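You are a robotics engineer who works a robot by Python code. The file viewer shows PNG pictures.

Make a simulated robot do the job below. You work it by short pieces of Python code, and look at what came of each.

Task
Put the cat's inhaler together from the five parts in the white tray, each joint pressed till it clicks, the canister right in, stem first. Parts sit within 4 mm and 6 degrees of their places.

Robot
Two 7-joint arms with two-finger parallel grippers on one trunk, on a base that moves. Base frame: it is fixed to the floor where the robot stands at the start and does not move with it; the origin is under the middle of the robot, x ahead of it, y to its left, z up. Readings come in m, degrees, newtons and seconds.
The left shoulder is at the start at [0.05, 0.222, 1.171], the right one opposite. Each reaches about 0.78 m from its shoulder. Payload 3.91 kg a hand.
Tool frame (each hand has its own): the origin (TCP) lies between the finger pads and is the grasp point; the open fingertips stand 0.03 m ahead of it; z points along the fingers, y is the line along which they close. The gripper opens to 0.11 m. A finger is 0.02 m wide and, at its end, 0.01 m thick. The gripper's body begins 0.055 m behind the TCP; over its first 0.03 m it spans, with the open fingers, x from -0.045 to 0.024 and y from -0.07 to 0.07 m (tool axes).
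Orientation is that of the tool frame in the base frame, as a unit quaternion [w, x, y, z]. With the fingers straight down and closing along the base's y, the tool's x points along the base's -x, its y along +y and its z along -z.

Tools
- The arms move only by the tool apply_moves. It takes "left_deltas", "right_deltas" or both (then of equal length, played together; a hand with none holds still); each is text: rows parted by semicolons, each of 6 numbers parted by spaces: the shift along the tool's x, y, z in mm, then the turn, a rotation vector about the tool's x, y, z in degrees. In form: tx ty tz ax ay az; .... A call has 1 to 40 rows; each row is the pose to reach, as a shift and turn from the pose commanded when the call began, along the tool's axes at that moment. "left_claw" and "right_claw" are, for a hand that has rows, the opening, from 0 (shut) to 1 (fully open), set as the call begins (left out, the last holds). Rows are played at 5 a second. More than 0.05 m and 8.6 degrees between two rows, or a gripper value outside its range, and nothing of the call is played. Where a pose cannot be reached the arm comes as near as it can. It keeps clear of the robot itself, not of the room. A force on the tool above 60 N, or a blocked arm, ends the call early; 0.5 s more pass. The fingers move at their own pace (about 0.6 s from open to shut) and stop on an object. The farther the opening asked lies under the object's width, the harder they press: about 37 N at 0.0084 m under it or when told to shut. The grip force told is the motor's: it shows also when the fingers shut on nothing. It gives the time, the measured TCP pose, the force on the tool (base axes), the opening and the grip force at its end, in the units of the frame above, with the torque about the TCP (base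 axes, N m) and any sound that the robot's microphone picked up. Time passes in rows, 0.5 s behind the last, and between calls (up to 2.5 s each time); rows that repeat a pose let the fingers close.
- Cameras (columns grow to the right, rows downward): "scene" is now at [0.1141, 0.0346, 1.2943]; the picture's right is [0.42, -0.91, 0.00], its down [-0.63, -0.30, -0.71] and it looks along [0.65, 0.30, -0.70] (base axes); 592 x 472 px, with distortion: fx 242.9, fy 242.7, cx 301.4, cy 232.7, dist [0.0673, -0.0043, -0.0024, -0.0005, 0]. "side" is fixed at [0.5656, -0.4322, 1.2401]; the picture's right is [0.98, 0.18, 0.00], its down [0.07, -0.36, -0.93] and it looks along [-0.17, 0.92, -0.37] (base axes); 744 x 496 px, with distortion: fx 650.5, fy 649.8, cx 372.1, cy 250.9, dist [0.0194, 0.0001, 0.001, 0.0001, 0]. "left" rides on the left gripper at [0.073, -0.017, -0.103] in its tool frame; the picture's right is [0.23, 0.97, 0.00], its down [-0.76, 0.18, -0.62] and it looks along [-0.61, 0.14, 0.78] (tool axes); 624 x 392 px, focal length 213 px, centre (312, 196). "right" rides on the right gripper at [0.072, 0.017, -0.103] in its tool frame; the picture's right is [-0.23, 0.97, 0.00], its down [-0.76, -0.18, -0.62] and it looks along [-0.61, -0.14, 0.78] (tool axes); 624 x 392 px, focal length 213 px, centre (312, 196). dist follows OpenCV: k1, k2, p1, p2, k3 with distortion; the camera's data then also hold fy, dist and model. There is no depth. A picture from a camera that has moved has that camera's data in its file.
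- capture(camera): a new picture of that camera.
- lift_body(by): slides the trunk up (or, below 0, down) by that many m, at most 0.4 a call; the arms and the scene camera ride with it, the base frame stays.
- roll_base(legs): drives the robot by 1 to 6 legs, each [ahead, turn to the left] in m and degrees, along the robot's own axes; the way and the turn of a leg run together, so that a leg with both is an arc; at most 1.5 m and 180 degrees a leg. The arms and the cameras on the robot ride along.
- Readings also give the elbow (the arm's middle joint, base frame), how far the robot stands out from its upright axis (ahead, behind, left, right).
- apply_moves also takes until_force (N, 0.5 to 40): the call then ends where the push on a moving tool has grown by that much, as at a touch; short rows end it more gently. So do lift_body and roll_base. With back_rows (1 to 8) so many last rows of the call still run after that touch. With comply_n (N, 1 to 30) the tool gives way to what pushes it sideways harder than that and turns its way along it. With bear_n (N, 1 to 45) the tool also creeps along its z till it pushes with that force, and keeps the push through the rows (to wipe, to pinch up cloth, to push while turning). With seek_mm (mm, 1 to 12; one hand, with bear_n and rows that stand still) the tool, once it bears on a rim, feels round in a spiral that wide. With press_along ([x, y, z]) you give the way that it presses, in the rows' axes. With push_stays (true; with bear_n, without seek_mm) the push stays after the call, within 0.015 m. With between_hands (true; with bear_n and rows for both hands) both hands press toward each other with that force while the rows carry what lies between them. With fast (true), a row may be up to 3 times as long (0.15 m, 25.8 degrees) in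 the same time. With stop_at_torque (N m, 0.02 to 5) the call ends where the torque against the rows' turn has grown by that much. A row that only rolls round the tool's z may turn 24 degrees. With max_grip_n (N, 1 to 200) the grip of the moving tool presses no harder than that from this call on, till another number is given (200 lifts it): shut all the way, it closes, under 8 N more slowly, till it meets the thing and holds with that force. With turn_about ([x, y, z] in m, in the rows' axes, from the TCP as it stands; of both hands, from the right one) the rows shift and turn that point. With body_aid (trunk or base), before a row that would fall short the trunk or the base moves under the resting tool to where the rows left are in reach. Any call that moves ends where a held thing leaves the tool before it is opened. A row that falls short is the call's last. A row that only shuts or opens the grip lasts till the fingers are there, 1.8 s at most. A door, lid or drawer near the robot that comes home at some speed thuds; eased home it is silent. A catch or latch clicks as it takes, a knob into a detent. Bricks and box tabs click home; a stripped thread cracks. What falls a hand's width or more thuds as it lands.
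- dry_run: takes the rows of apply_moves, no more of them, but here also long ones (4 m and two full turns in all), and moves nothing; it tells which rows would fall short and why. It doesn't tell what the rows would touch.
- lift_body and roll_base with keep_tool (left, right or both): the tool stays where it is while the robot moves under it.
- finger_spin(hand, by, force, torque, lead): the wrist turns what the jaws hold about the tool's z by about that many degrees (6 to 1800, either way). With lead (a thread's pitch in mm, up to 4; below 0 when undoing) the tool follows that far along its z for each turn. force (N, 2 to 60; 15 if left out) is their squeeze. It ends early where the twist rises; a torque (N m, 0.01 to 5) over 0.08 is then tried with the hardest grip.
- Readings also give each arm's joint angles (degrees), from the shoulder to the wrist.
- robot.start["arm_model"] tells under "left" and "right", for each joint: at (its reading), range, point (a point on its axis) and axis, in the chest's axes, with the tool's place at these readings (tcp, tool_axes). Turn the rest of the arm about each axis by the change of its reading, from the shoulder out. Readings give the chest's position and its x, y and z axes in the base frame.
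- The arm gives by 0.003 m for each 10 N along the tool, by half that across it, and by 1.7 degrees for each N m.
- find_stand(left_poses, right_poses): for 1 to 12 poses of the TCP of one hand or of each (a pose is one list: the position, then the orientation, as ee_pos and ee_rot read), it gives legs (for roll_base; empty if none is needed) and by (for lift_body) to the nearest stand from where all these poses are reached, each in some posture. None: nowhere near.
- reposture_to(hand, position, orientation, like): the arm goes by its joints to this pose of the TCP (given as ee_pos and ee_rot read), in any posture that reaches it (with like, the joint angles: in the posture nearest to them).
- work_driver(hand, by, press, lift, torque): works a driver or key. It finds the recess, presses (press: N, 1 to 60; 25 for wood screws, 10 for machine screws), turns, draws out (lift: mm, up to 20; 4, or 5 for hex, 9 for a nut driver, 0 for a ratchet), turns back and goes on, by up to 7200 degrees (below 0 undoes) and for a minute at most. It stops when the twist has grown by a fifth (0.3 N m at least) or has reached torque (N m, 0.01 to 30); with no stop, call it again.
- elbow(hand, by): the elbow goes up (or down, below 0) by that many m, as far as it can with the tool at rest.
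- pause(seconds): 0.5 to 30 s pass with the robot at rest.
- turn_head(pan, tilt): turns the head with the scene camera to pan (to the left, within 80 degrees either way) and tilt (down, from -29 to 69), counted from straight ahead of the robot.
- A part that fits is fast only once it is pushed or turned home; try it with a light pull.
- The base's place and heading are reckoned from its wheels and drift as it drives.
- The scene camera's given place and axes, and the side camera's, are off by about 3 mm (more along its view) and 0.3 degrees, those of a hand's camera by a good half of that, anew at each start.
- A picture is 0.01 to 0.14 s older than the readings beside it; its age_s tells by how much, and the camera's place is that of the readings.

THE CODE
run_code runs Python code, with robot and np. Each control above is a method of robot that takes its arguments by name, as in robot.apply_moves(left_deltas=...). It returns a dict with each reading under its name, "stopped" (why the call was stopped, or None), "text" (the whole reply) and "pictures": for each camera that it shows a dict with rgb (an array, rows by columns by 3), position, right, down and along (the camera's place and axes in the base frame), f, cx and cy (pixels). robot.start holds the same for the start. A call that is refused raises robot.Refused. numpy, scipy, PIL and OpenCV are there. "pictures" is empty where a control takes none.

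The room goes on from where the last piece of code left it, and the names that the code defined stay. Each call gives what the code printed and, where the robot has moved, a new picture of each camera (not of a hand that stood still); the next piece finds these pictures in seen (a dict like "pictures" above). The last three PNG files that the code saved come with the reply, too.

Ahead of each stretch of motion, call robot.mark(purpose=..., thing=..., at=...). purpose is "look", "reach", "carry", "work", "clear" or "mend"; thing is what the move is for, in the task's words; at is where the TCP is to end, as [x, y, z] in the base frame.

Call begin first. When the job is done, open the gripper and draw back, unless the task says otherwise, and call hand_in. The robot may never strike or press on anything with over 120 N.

Request:
begin()

```text
The code runs in /workdir/runs/start0.
time_s: 0.0
left_ee_pos: [0.3354, 0.3975, 1.0603]
left_ee_rot: [0.001, 0.0, 1.0, 0.0]
left_contact_force: [0.2, 0.3, 0.0]
left_moment: [0.02, -0.01, 0.03]
left_opening: 0.11
left_finger_force: 0.0
left_joint angles: [0.5, 105.6, 5.2, 116.0, 106.6, -88.2, 26.4]
left_elbow: [0.0717, 0.5092, 1.255]
right_ee_pos: [0.4023, 0.0271, 1.1461]
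right_ee_rot: [-0.001, 0.0, 1.0, 0.0]
right_contact_force: [-1.4, 0.8, 0.0]
right_moment: [-0.01, 0.03, -0.01]
right_opening: 0.11
right_finger_force: 0.0
right_joint angles: [111.0, 8.3, -84.7, 83.9, -69.9, 100.1, -101.7]
right_elbow: [0.3248, -0.2471, 1.2795]
trunk travel left (down, up): [-0.413, 0.07]
robot x, y, heading: [-0.0026, -0.0019, 0.1]
stands out: [0.447, 0.293, 0.577, 0.303]
chest position: [-0.0003, -0.0004, 1.1707]
chest axes: [[1.0, 0.0, 0.0], [0.0, 1.0, 0.0], [0.0, 0.0, 1.0]]
head pan, tilt: [25.1, 44.4]
at 0 s; pictures: scene, right, left, side
```

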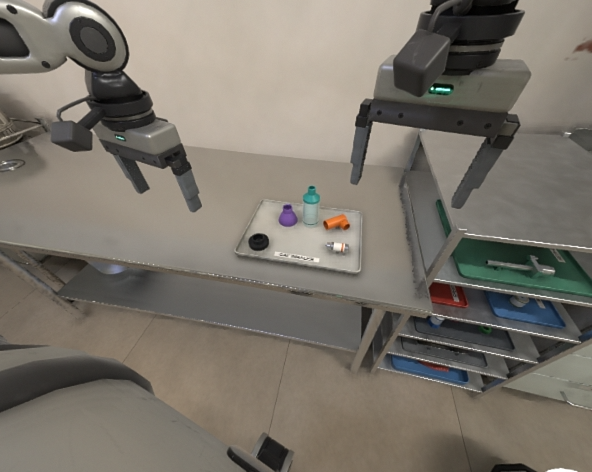

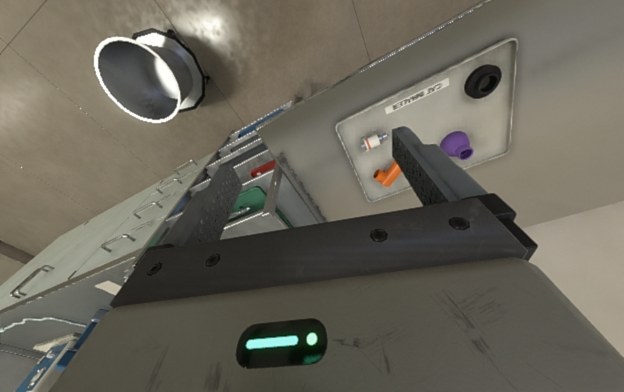

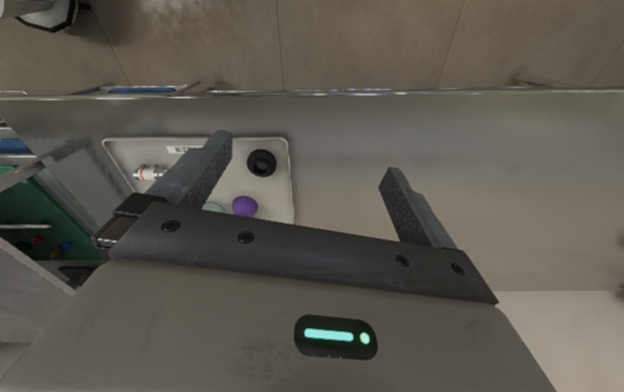

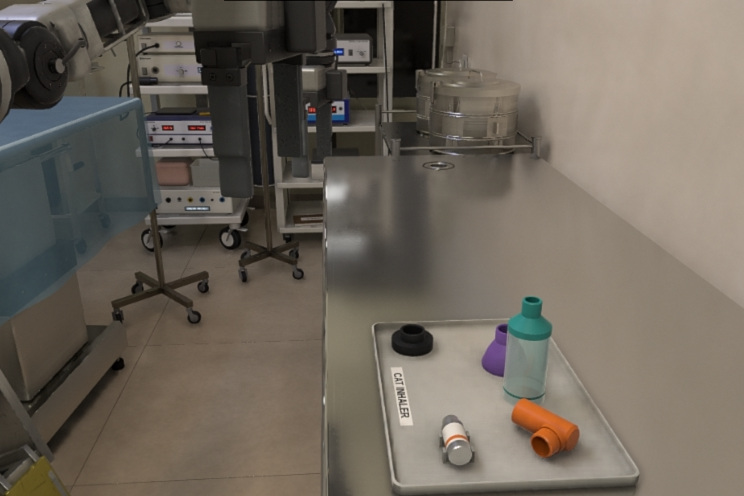

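```python
import cv2, json
from PIL import Image
print(robot.start.keys())
P=robot.start['pictures']
for k,v in P.items():
    print(k,{a:(b if a!='rgb' else b.shape) for a,b in v.items()})
print(robot.start['arm_model'])
def crop(p,box,s,name):
    im=p['rgb'] if isinstance(p,dict) else p
    x0,y0,x1,y1=box
    c=cv2.resize(np.ascontiguousarray(im[y0:y1,x0:x1]),None,fx=s,fy=s,interpolation=cv2.INTER_CUBIC)
    Image.fromarray(c).save(name)
crop(P['side'],(360,280,660,496),4,'a.png')
crop(P['scene'],(225,175,375,285),7,'b.png')
crop(P['right'],(325,25,535,215),5,'c.png')
```

```text
dict_keys(['stopped', 'text', 'time_s', 'left_ee_pos', 'left_ee_rot', 'left_contact_force', 'left_moment', 'left_opening', 'left_finger_force', 'left_joint angles', 'left_elbow', 'right_ee_pos', 'right_ee_rot', 'right_contact_force', 'right_moment', 'right_opening', 'right_finger_force', 'right_joint angles', 'right_elbow', 'trunk travel left (down, up)', 'robot x, y, heading', 'stands out', 'chest position', 'chest axes', 'head pan, tilt', 'pictures', 'arm_model'])
scene {'position': array([0.1141, 0.0346, 1.2943]), 'right': array([ 0.4236, -0.9058,  0.    ]), 'down': array([-0.6339, -0.2965, -0.7143]), 'along': array([ 0.6471,  0.3026, -0.6998]), 'f': 242.9, 'cx': 301.4, 'cy': 232.7, 'fy': 242.7, 'dist': array([ 0.0673, -0.0043, -0.0024, -0.0005,  0.    ]), 'model': 'radial', 'age_s': 0.105, 'rgb': (472, 592, 3)}
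right {'position': array([0.3289, 0.0439, 1.2512]), 'right': array([ 0.2288,  0.9735, -0.    ]), 'down': array([ 0.7614, -0.179 ,  0.623 ]), 'along': array([ 0.6065, -0.1426, -0.7821]), 'f': 213.0, 'cx': 312.0, 'cy': 196.0, 'age_s': 0.121, 'rgb': (392, 624, 3)}
left {'position': array([0.2631, 0.38  , 1.163 ]), 'right': array([-0.2277,  0.9737, -0.0011]), 'down': array([0.7607, 0.1786, 0.624 ]), 'along': array([ 0.6079,  0.1412, -0.7814]), 'f': 213.0, 'cx': 312.0, 'cy': 196.0, 'age_s': 0.115, 'rgb': (392, 624, 3)}
side {'position': array([ 0.5656, -0.4322,  1.2401]), 'right': array([0.984 , 0.1782, 0.    ]), 'down': array([ 0.0651, -0.3594, -0.9309]), 'along': array([-0.1659,  0.916 , -0.3653]), 'f': 650.5, 'cx': 372.1, 'cy': 250.9, 'fy': 649.8, 'dist': array([0.0194, 0.0001, 0.001 , 0.0001, 0.    ]), 'model': 'radial', 'age_s': 0.11, 'rgb': (496, 744, 3)}
{'left': {'at': [0.55, 105.63, 5.24, 116.03, 106.55, -88.22, 26.44], 'range': [[-66.0, 170.0], [-23.0, 147.0], [-147.0, 147.0], [2.0, 144.0], [-164.0, 164.0], [-115.0, 115.0], [-172.0, 172.0]], 'point': [[0.05, 0.1578, 0.0], [0.05, 0.2222, 0.0], [0.0498, 0.3082, 0.0241], [0.0691, 0.5083, 0.0821], [0.1603, 0.4845, 0.085], [0.3356, 0.3974, 0.079], [0.3356, 0.3974, 0.024]], 'axis': [[0.0, -1.0, 0.0], [1.0, 0.0, 0.0096], [0.0026, -0.963, -0.2694], [0.1005, 0.2683, -0.9581], [-0.8952, 0.4447, 0.0307], [-0.4449, -0.8956, -0.0001], [-0.0003, 0.0001, 1.0]], 'slides': [False, False, False, False, False, False, False], 'tcp': [0.3357, 0.3973, -0.111], 'tool_axes': [[-1.0, -0.0005, -0.0003], [-0.0005, 1.0, -0.0001], [0.0003, -0.0001, -1.0]]}, 'right': {'at': [111.02, 8.33, -84.67, 83.87, -69.91, 100.1, -101.69], 'range': [[-66.0, 170.0], [-23.0, 147.0], [-147.0, 147.0], [2.0, 144.0], [-164.0, 164.0], [-115.0, 115.0], [-172.0, 172.0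]], 'point': [[0.05, -0.1578, 0.0], [0.05, -0.2222, 0.0], [0.1325, -0.2352, 0.0317], [0.3269, -0.2457, 0.1084], [0.3634, -0.1618, 0.1314], [0.4024, 0.027, 0.1657], [0.4024, 0.027, 0.1107]], 'axis': [[0.0, -1.0, 0.0], [0.3588, 0.0, -0.9334], [0.9236, -0.1449, 0.355], [-0.3698, -0.0919, 0.9246], [0.1994, 0.9641, 0.1756], [-0.9793, 0.2025, 0.0001], [0.0, 0.0003, -1.0]], 'slides': [False, False, False, False, False, False, False], 'tcp': [0.4024, 0.0271, -0.0243], 'tool_axes': [[-1.0, -0.0001, 0.0], [-0.0001, 1.0, 0.0003], [0.0, 0.0003, -1.0]]}}
at 0 s; pictures: a.png, b.png, c.png
```

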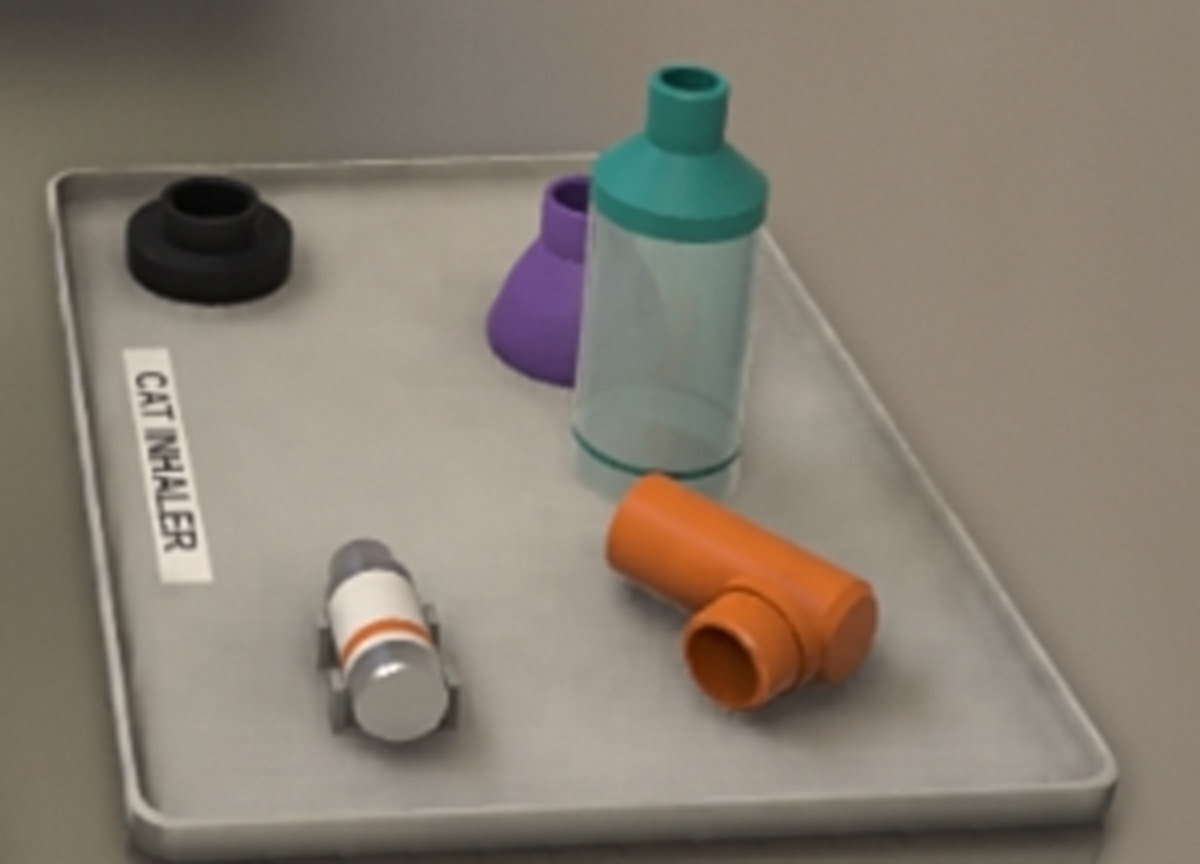

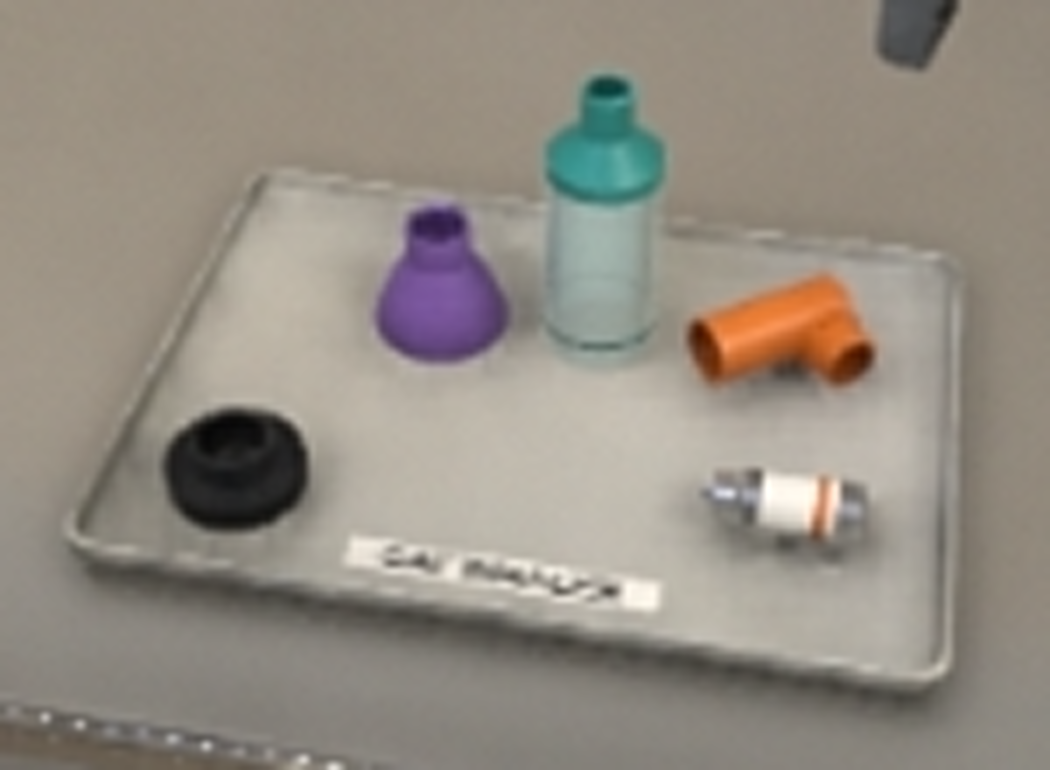

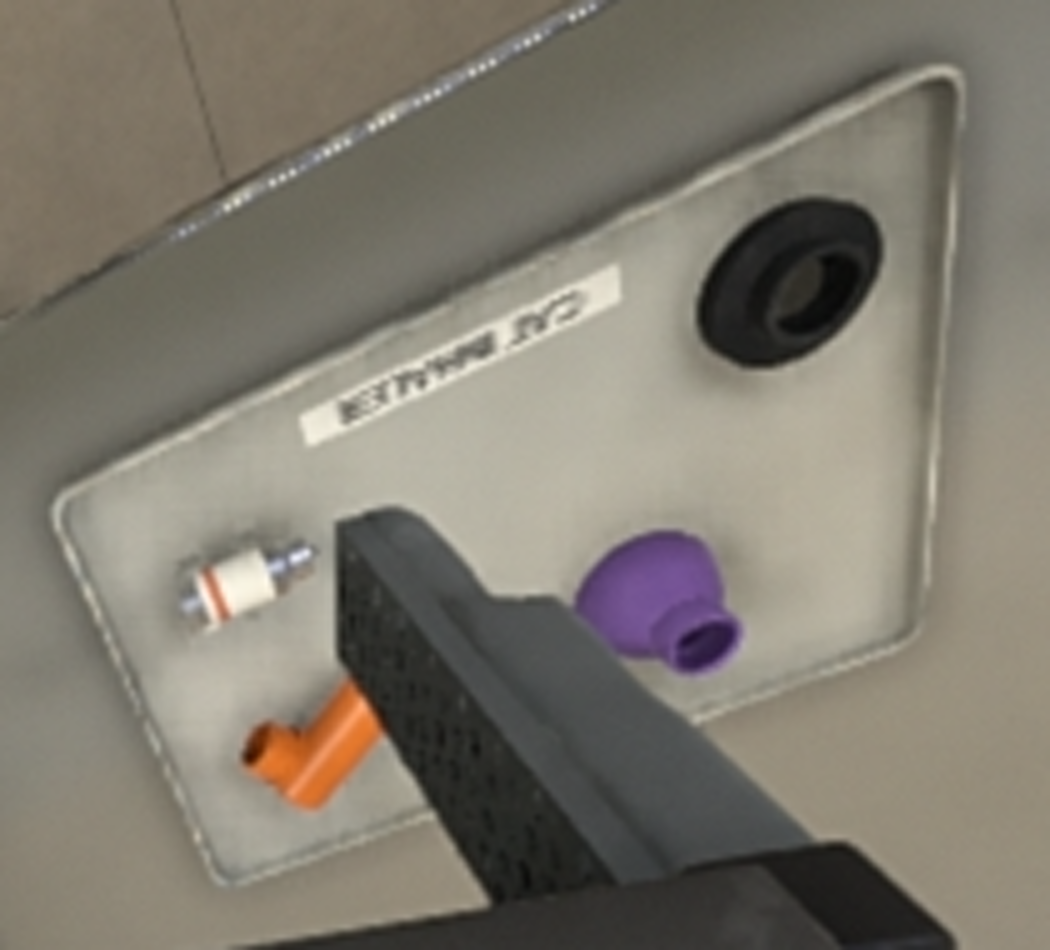

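```python
from scipy.spatial.transform import Rotation as Rot
from scipy.optimize import least_squares
np.set_printoptions(precision=4,suppress=True,linewidth=160)
def camR(c):
    M=np.array([c['right'],c['down'],c['along']],float)
    u,s,vt=np.linalg.svd(M); return u@vt
def proj(c,X):
    X=np.atleast_2d(np.array(X,float))
    q=(X-c['position'])@camR(c).T
    x=q[:,0]/q[:,2]; y=q[:,1]/q[:,2]
    if 'dist' in c and c['dist'] is not None:
        k1,k2,p1,p2,k3=c['dist']; r2=x*x+y*y; rad=1+k1*r2+k2*r2**2+k3*r2**3
        x,y=x*rad+2*p1*x*y+p2*(r2+2*x*x), y*rad+p1*(r2+2*y*y)+2*p2*x*y
    return np.stack([c['f']*x+c['cx'],c.get('fy',c['f'])*y+c['cy']],1)
def ray(c,uv):
    K=np.array([[c['f'],0,c['cx']],[0,c.get('fy',c['f']),c['cy']],[0,0,1]])
    d=np.array(c['dist'],float) if 'dist' in c and c['dist'] is not None else np.zeros(5)
    p=cv2.undistortPoints(np.array([[uv]],float),K,d)[0,0]
    v=camR(c).T@np.array([p[0],p[1],1]); return v/np.linalg.norm(v)
def tri(obs):
    A=np.zeros((3,3));b=np.zeros(3)
    for c,uv in obs:
        d=ray(c,uv);M=np.eye(3)-np.outer(d,d);A+=M;b+=M@c['position']
    X=np.linalg.solve(A,b)
    return X,[np.round(proj(c,X)[0]-uv,1) for c,uv in obs]
def onz(c,uv,z):
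    d=ray(c,uv); return c['position']+d*(z-c['position'][2])/d[2]
def avgcap(cam,n=8):
    ims=[]
    for i in range(n):
        r=robot.capture(camera=cam); p=r['pictures'][cam]; ims.append(p['rgb'].astype(np.float32))
    p=dict(p); p['fl']=np.mean(ims,0); p['rgb']=np.clip(p['fl']+.5,0,255).astype(np.uint8); return p
A0={k:avgcap(k) for k in ['scene','side','left','right']}
for k,v in A0.items(): print(k,v['position'],v['along'],v['right'])
def un(x0,y0,s,u,v): return (x0+(u+.5)/s-.5,y0+(v+.5)/s-.5)
S=lambda u,v:(A0['side'],un(360,280,4,u,v))
C=lambda u,v:(A0['scene'],un(225,175,7,u,v))
Rr=lambda u,v:(A0['right'],un(325,25,5,u,v))
print('chamber top',tri([S(689,79),C(608,88)]))
print('black top',tri([S(210,198),C(231,435),Rr(815,291)]))
print('mask top',tri([S(582,195),C(437,224),Rr(705,645)]))
print('mouth',tri([S(722,668),C(849,364),Rr(256,745)]))
print('tray nl',tri([S(55,178),C(72,535),Rr(955,70)]))
print('tray nr',tri([S(140,820),C(942,680),Rr(57,500)]))
print('tray fr',tri([S(1108,780),C(960,258),Rr(222,880)]))
print('label',tri([S(124,350),C(345,565),Rr(617,264)]),tri([S(212,581),C(661,581),Rr(306,446)]))
crop(A0['side'],(470,285,600,470),6,'a.png')
crop(A0['side'],(380,310,500,480),6,'b.png')
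crop(A0['left'],(90,120,310,240),5,'c.png')
```

```text
scene [0.1141 0.0346 1.2943] [ 0.6471  0.3026 -0.6998] [ 0.4236 -0.9058  0.    ]
side [ 0.5656 -0.4322  1.2401] [-0.1659  0.916  -0.3653] [0.984  0.1782 0.    ]
left [0.2631 0.38   1.163 ] [ 0.6079  0.1412 -0.7814] [-0.2277  0.9737 -0.0011]
right [0.3289 0.0439 1.2512] [ 0.6065 -0.1426 -0.7821] [ 0.2288  0.9735 -0.    ]
chamber top (array([0.6238, 0.2434, 0.9256]), [array([ 0.1, -0.1]), array([0. , 0.1])])
black top (array([0.4803, 0.335 , 0.826 ]), [array([-0.5, -0.2]), array([0.4, 0.9]), array([1.3, 1. ])])
mask top (array([0.6008, 0.3067, 0.8538]), [array([ 0.4, -0.3]), array([0.5, 0.4]), array([ 1. , -0.2])])
mouth (array([0.6364, 0.1337, 0.8131]), [array([0., 0.]), array([1. , 0.3]), array([ 1.3, -0.2])])
tray nl (array([0.4227, 0.3709, 0.8105]), [array([ 0.5, -0.9]), array([0.2, 0.8]), array([0.3, 0.4])])
tray nr (array([0.4982, 0.0574, 0.8089]), [array([-0.4, -0.2]), array([0.5, 0.5]), array([0.7, 0.3])])
tray fr (array([0.7246, 0.1117, 0.81  ]), [array([-0.8,  0.2]), array([0.5, 0.7]), array([1. , 0.7])])
label (array([0.461 , 0.2763, 0.8007]), [array([-0.2, -0.1]), array([0.3, 0.5]), array([0.8, 0.3])]) (array([0.5029, 0.163 , 0.8011]), [array([-0.1, -0.5]), array([0.9, 1. ]), array([1.5, 0.4])])
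at 0 s; pictures: a.png, b.png, c.png
```

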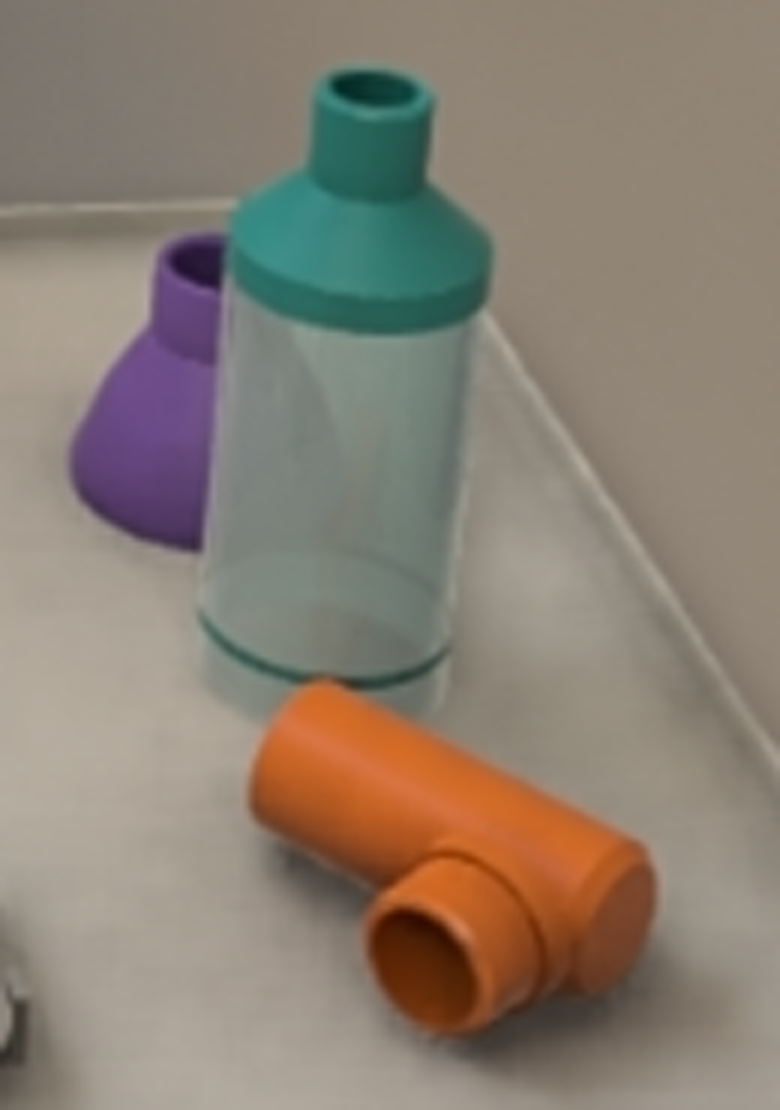

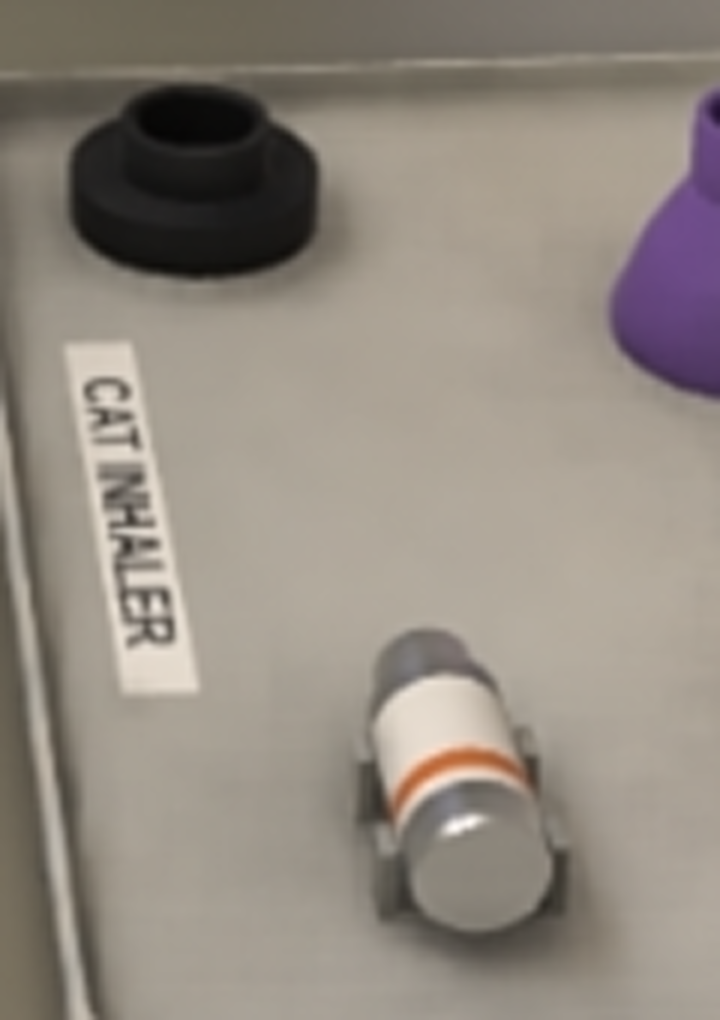

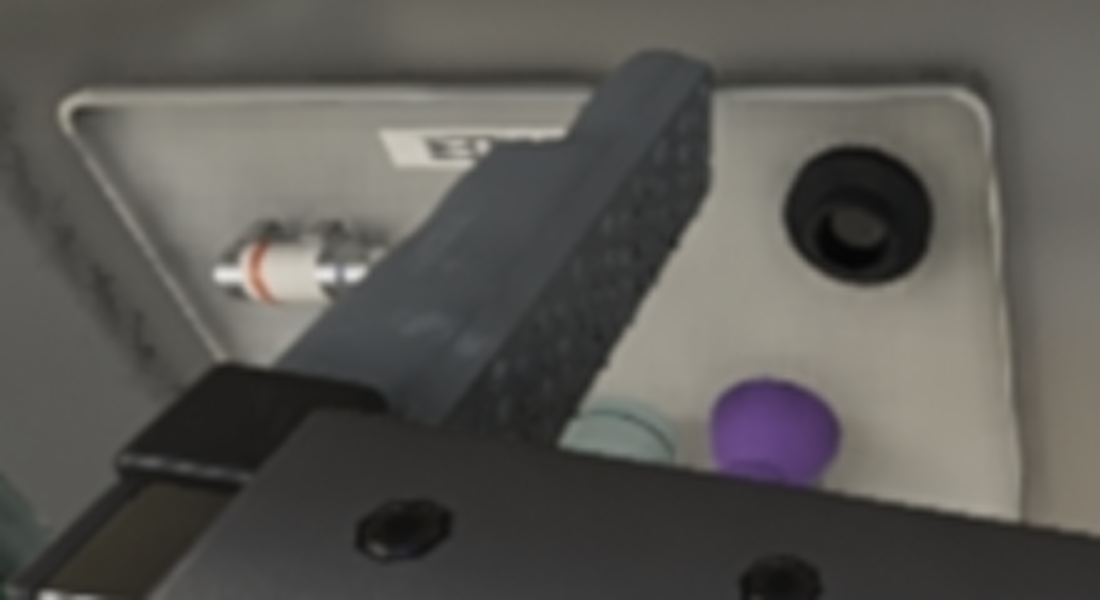

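```python
def unit(v): v=np.array(v,float); return v/np.linalg.norm(v)
def circ(o,a,h,r,n=72):
    a=unit(a); e1=unit(np.cross(a,[0.3,0.5,0.81] )); e2=np.cross(a,e1); t=np.linspace(0,2*np.pi,n+1)
    return np.array(o)+a*h+r*(np.outer(np.cos(t),e1)+np.outer(np.sin(t),e2))
def rev(o,a,prof): return [circ(o,a,h/1000,r/1000) for h,r in prof]
def over(p,box,s,curves,name=None,gam=1,col=(255,255,0)):
    x0,y0,x1,y1=box
    im=p.get('fl',p['rgb']).astype(np.float32)[y0:y1,x0:x1]
    im=255*(np.clip(im,0,255)/255)**gam
    c=np.clip(cv2.resize(im,None,fx=s,fy=s,interpolation=cv2.INTER_CUBIC),0,255).astype(np.uint8)
    for cv in curves:
        uv=(proj(p,cv)-[x0,y0]+.5)*s-.5
        uv=np.clip(uv,-5000,5000)
        cv2.polylines(c,[np.round(uv*16).astype(np.int32)],False,col,1,cv2.LINE_AA,4)
    if name: Image.fromarray(c).save(name)
    return c
def hcat(ims,name):
    H=max(i.shape[0] for i in ims)
    Image.fromarray(np.hstack([np.pad(i,((0,H-i.shape[0]),(0,4),(0,0))) for i in ims])).save(name)
S2=lambda u,v:(A0['side'],un(470,285,6,u,v))
S3=lambda u,v:(A0['side'],un(380,310,6,u,v))
L=lambda u,v:(A0['left'],un(90,120,5,u,v))
print('act closed end',onz(*S2(617,925),0.8145))
print('act open end',onz(*C(705,350),0.8145))
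print('act mouth',onz(*S2(423,968),0.8145),onz(*C(849,364),0.8145))
print('can base',tri([S3(480,870),L(218,275),Rr(186,606),C(866,510)]))
print('can tip',tri([Rr(322,550),C(700,491)]))
Z=[0,0,1]
ch_prof=[(0,24),(12,24),(88,24.5),(96,24.5),(109,11),(125,11),(125,8)]
mk_prof=[(0,28),(37,13.5),(53,13.5),(53,11)]
bk_prof=[(0,27),(14,27),(25,16),(25,13)]
cur=rev([.6238,.2434,.8005],Z,ch_prof)+rev([.6008,.3067,.8005],Z,mk_prof)+rev([.4803,.335,.8005],Z,bk_prof)
over(A0['side'],(380,285,600,420),6,cur,'a.png',gam=.7)
over(A0['scene'],(235,175,365,265),9,cur,'b.png',gam=.7)
```

```text
act closed end [0.6695 0.1508 0.8145]
act open end [0.618  0.1933 0.8145]
act mouth [0.6362 0.1329 0.8145] [0.6351 0.1364 0.8145]
can base (array([0.5549, 0.102 , 0.8196]), [array([-1.8, -2.7]), array([ 2.3, -0.6]), array([-0.4,  1.2]), array([1.1, 0.4])])
can tip (array([0.5431, 0.1646, 0.8132]), [array([ 0.9, -0.1]), array([0.6, 0.3])])
at 0 s; pictures: a.png, b.png
```

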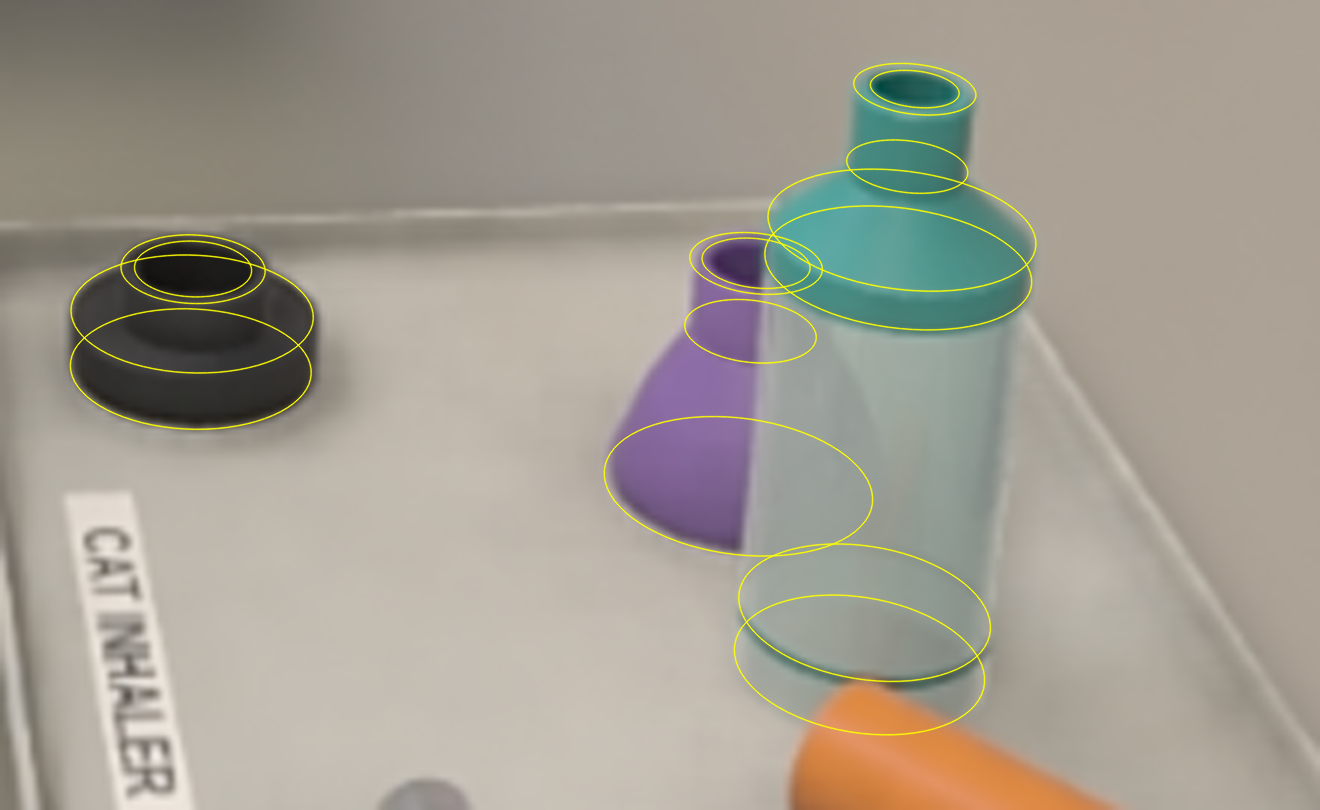

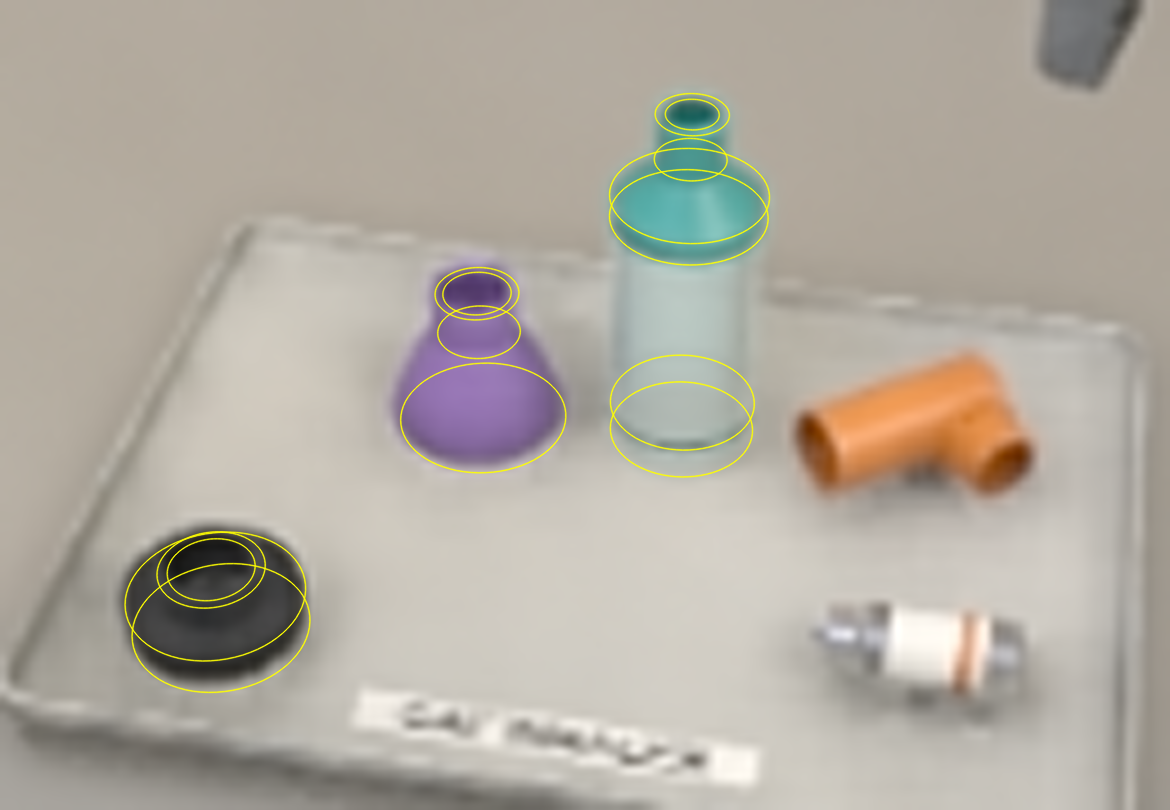

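```python
def act_curves(o,a,m,hm=16,Lb=66,Lm=34):
    o=np.array(o);a=unit(a);m=unit(m)
    return rev(o,a,[(0,12),(2,14),(Lb,14),(Lb,12)])+rev(o+a*hm/1000,m,[(20,13),(Lm-1,13),(Lm,10)])
ao=np.array([.6695,.1508,.8145]);aa=unit([.618-.6695,.1933-.1508,0]);am=np.cross(Z,aa)
print(aa,am,np.degrees(np.arctan2(aa[1],aa[0])),(np.array([.6362,.1329,.8145])-ao)@np.array([aa,am]).T)
co=onz(*S3(480,872),.816);ca=unit([-.232,.973,0]);print(co)
cn_prof=[(0,10),(1.5,11.5),(10,11.5),(36,11.5),(42,11.5),(44,8),(52,8),(52,1.5),(59,1.5)]
cur=act_curves(ao,aa,am)+rev(co,ca,cn_prof)
over(A0['side'],(425,390,590,475),8,cur,'a.png',gam=.8)
hcat([over(A0['scene'],(315,205,360,260),14,cur,gam=.8),over(A0['right'],(355,128,405,192),12,cur,gam=.8)],'b.png')
hcat([over(A0['scene'],(315,205,360,260),14,[],gam=.8),over(A0['right'],(355,128,405,192),12,[],gam=.8)],'c.png')
```

```text
[-0.7713  0.6365  0.    ] [-0.6365 -0.7713  0.    ] 140.4690949701119 [0.0143 0.035 ]
[0.5568 0.1022 0.816 ]
at 0 s; pictures: a.png, b.png, c.png
```

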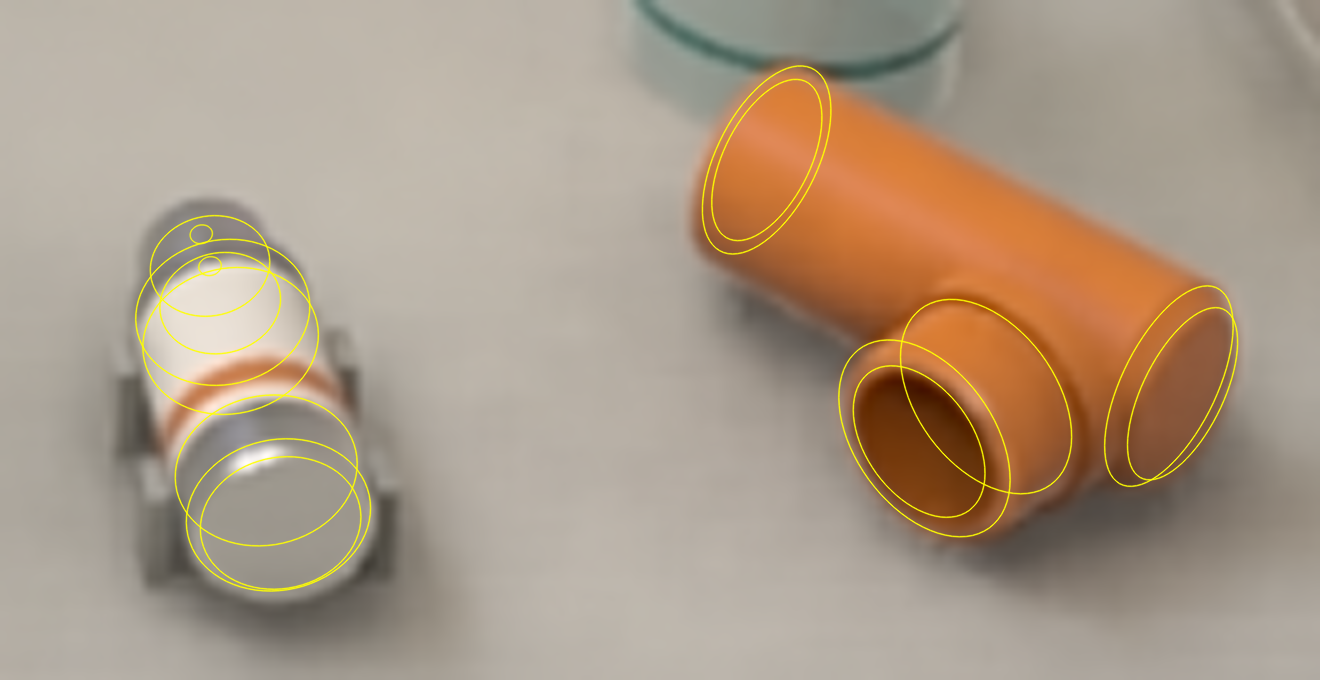

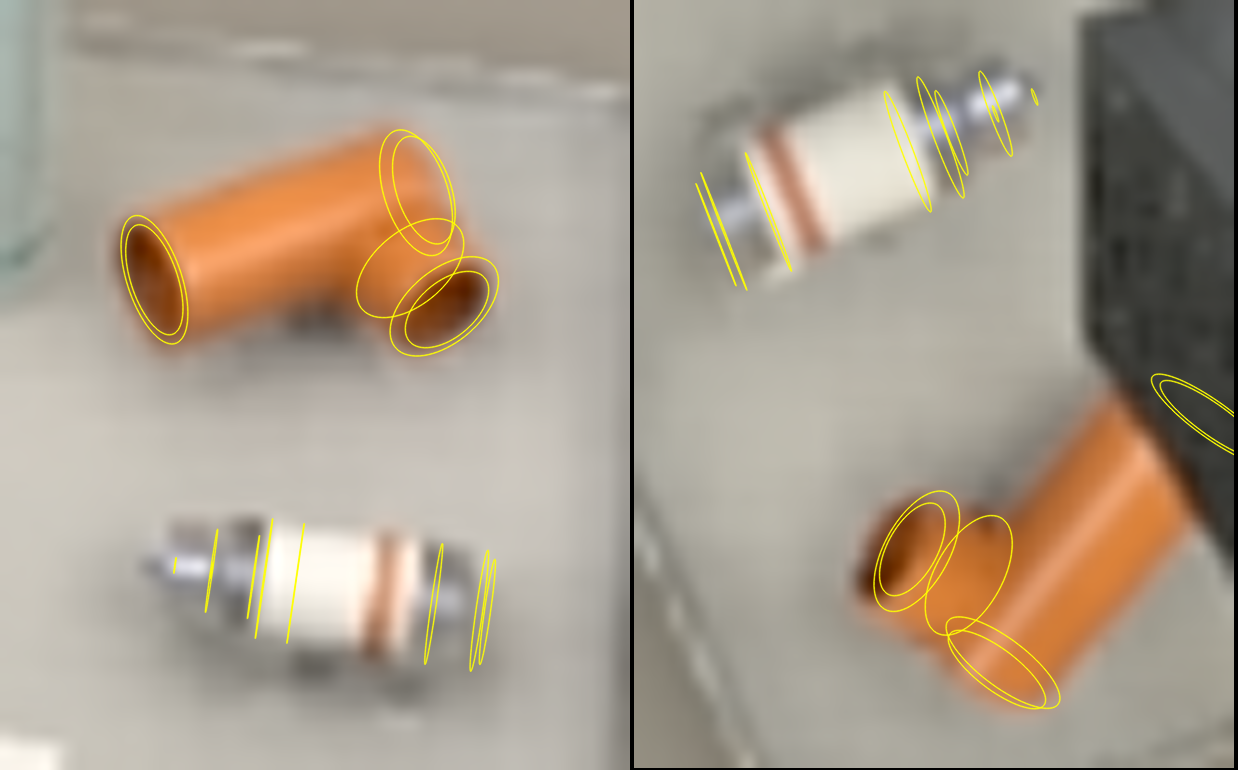

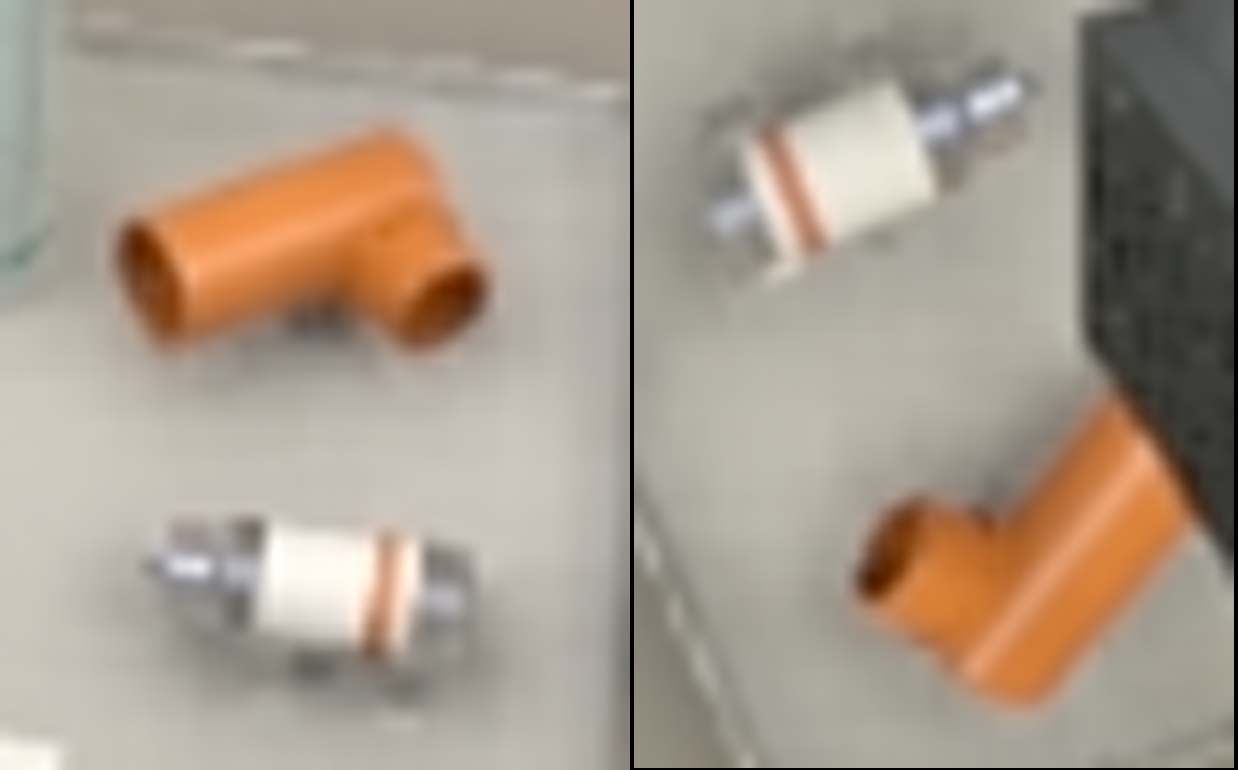

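```python
sc=A0['scene'];sd=A0['side']
e1=onz(sd,(325,480),.797);e2=onz(sd,(325,170),.797);print('edge',e1,e2,onz(sc,(300,291),.797),onz(sc,(10,242),.797),onz(sc,(428,311),.797))
V=unit(e2-e1);U=np.cross(V,Z);print(U,V,np.degrees(np.arctan2(U[1],U[0])))
T=np.array([U,V,Z],float)
print('edge uv',T@e1,'right end',T@onz(sc,(428,311),.797),T@onz(sc,(402,168),.797),'wall',T@onz(sd,(700,280),.797))
for z in (.95,1.0,1.05): print(z,[T@onz(sc,uv,z) for uv in [(456,232),(420,131),(590,250)]])
crop(A0['scene'],(330,0,592,260),4,'a.png')
crop(A0['scene'],(0,0,230,230),5,'b.png')
crop(A0['side'],(150,0,400,220),5,'c.png')
```

```text
edge [0.4286 0.065  0.797 ] [0.1299 1.252  0.797 ] [0.3954 0.1697 0.797 ] [0.2177 0.923  0.797 ] [ 0.4699 -0.1016  0.797 ]
[ 0.9698  0.2441 -0.    ] [-0.2441  0.9698  0.    ] 14.127276109423747
edge uv [ 0.4315 -0.0416  0.797 ] right end [ 0.4309 -0.2132  0.797 ] [ 1.0486 -0.2173  0.797 ] wall [1.0555 0.4008 0.797 ]
0.95 [array([ 0.5236, -0.2281,  0.95  ]), array([ 1.0208, -0.2277,  0.95  ]), array([ 0.5161, -0.4354,  0.95  ])]
1.0 [array([ 0.4649, -0.1941,  1.    ]), array([ 0.8898, -0.1938,  1.    ]), array([ 0.4584, -0.3713,  1.    ])]
1.05 [array([ 0.4061, -0.1602,  1.05  ]), array([ 0.7589, -0.1599,  1.05  ]), array([ 0.4008, -0.3073,  1.05  ])]
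at 0 s; pictures: a.png, b.png, c.png
```

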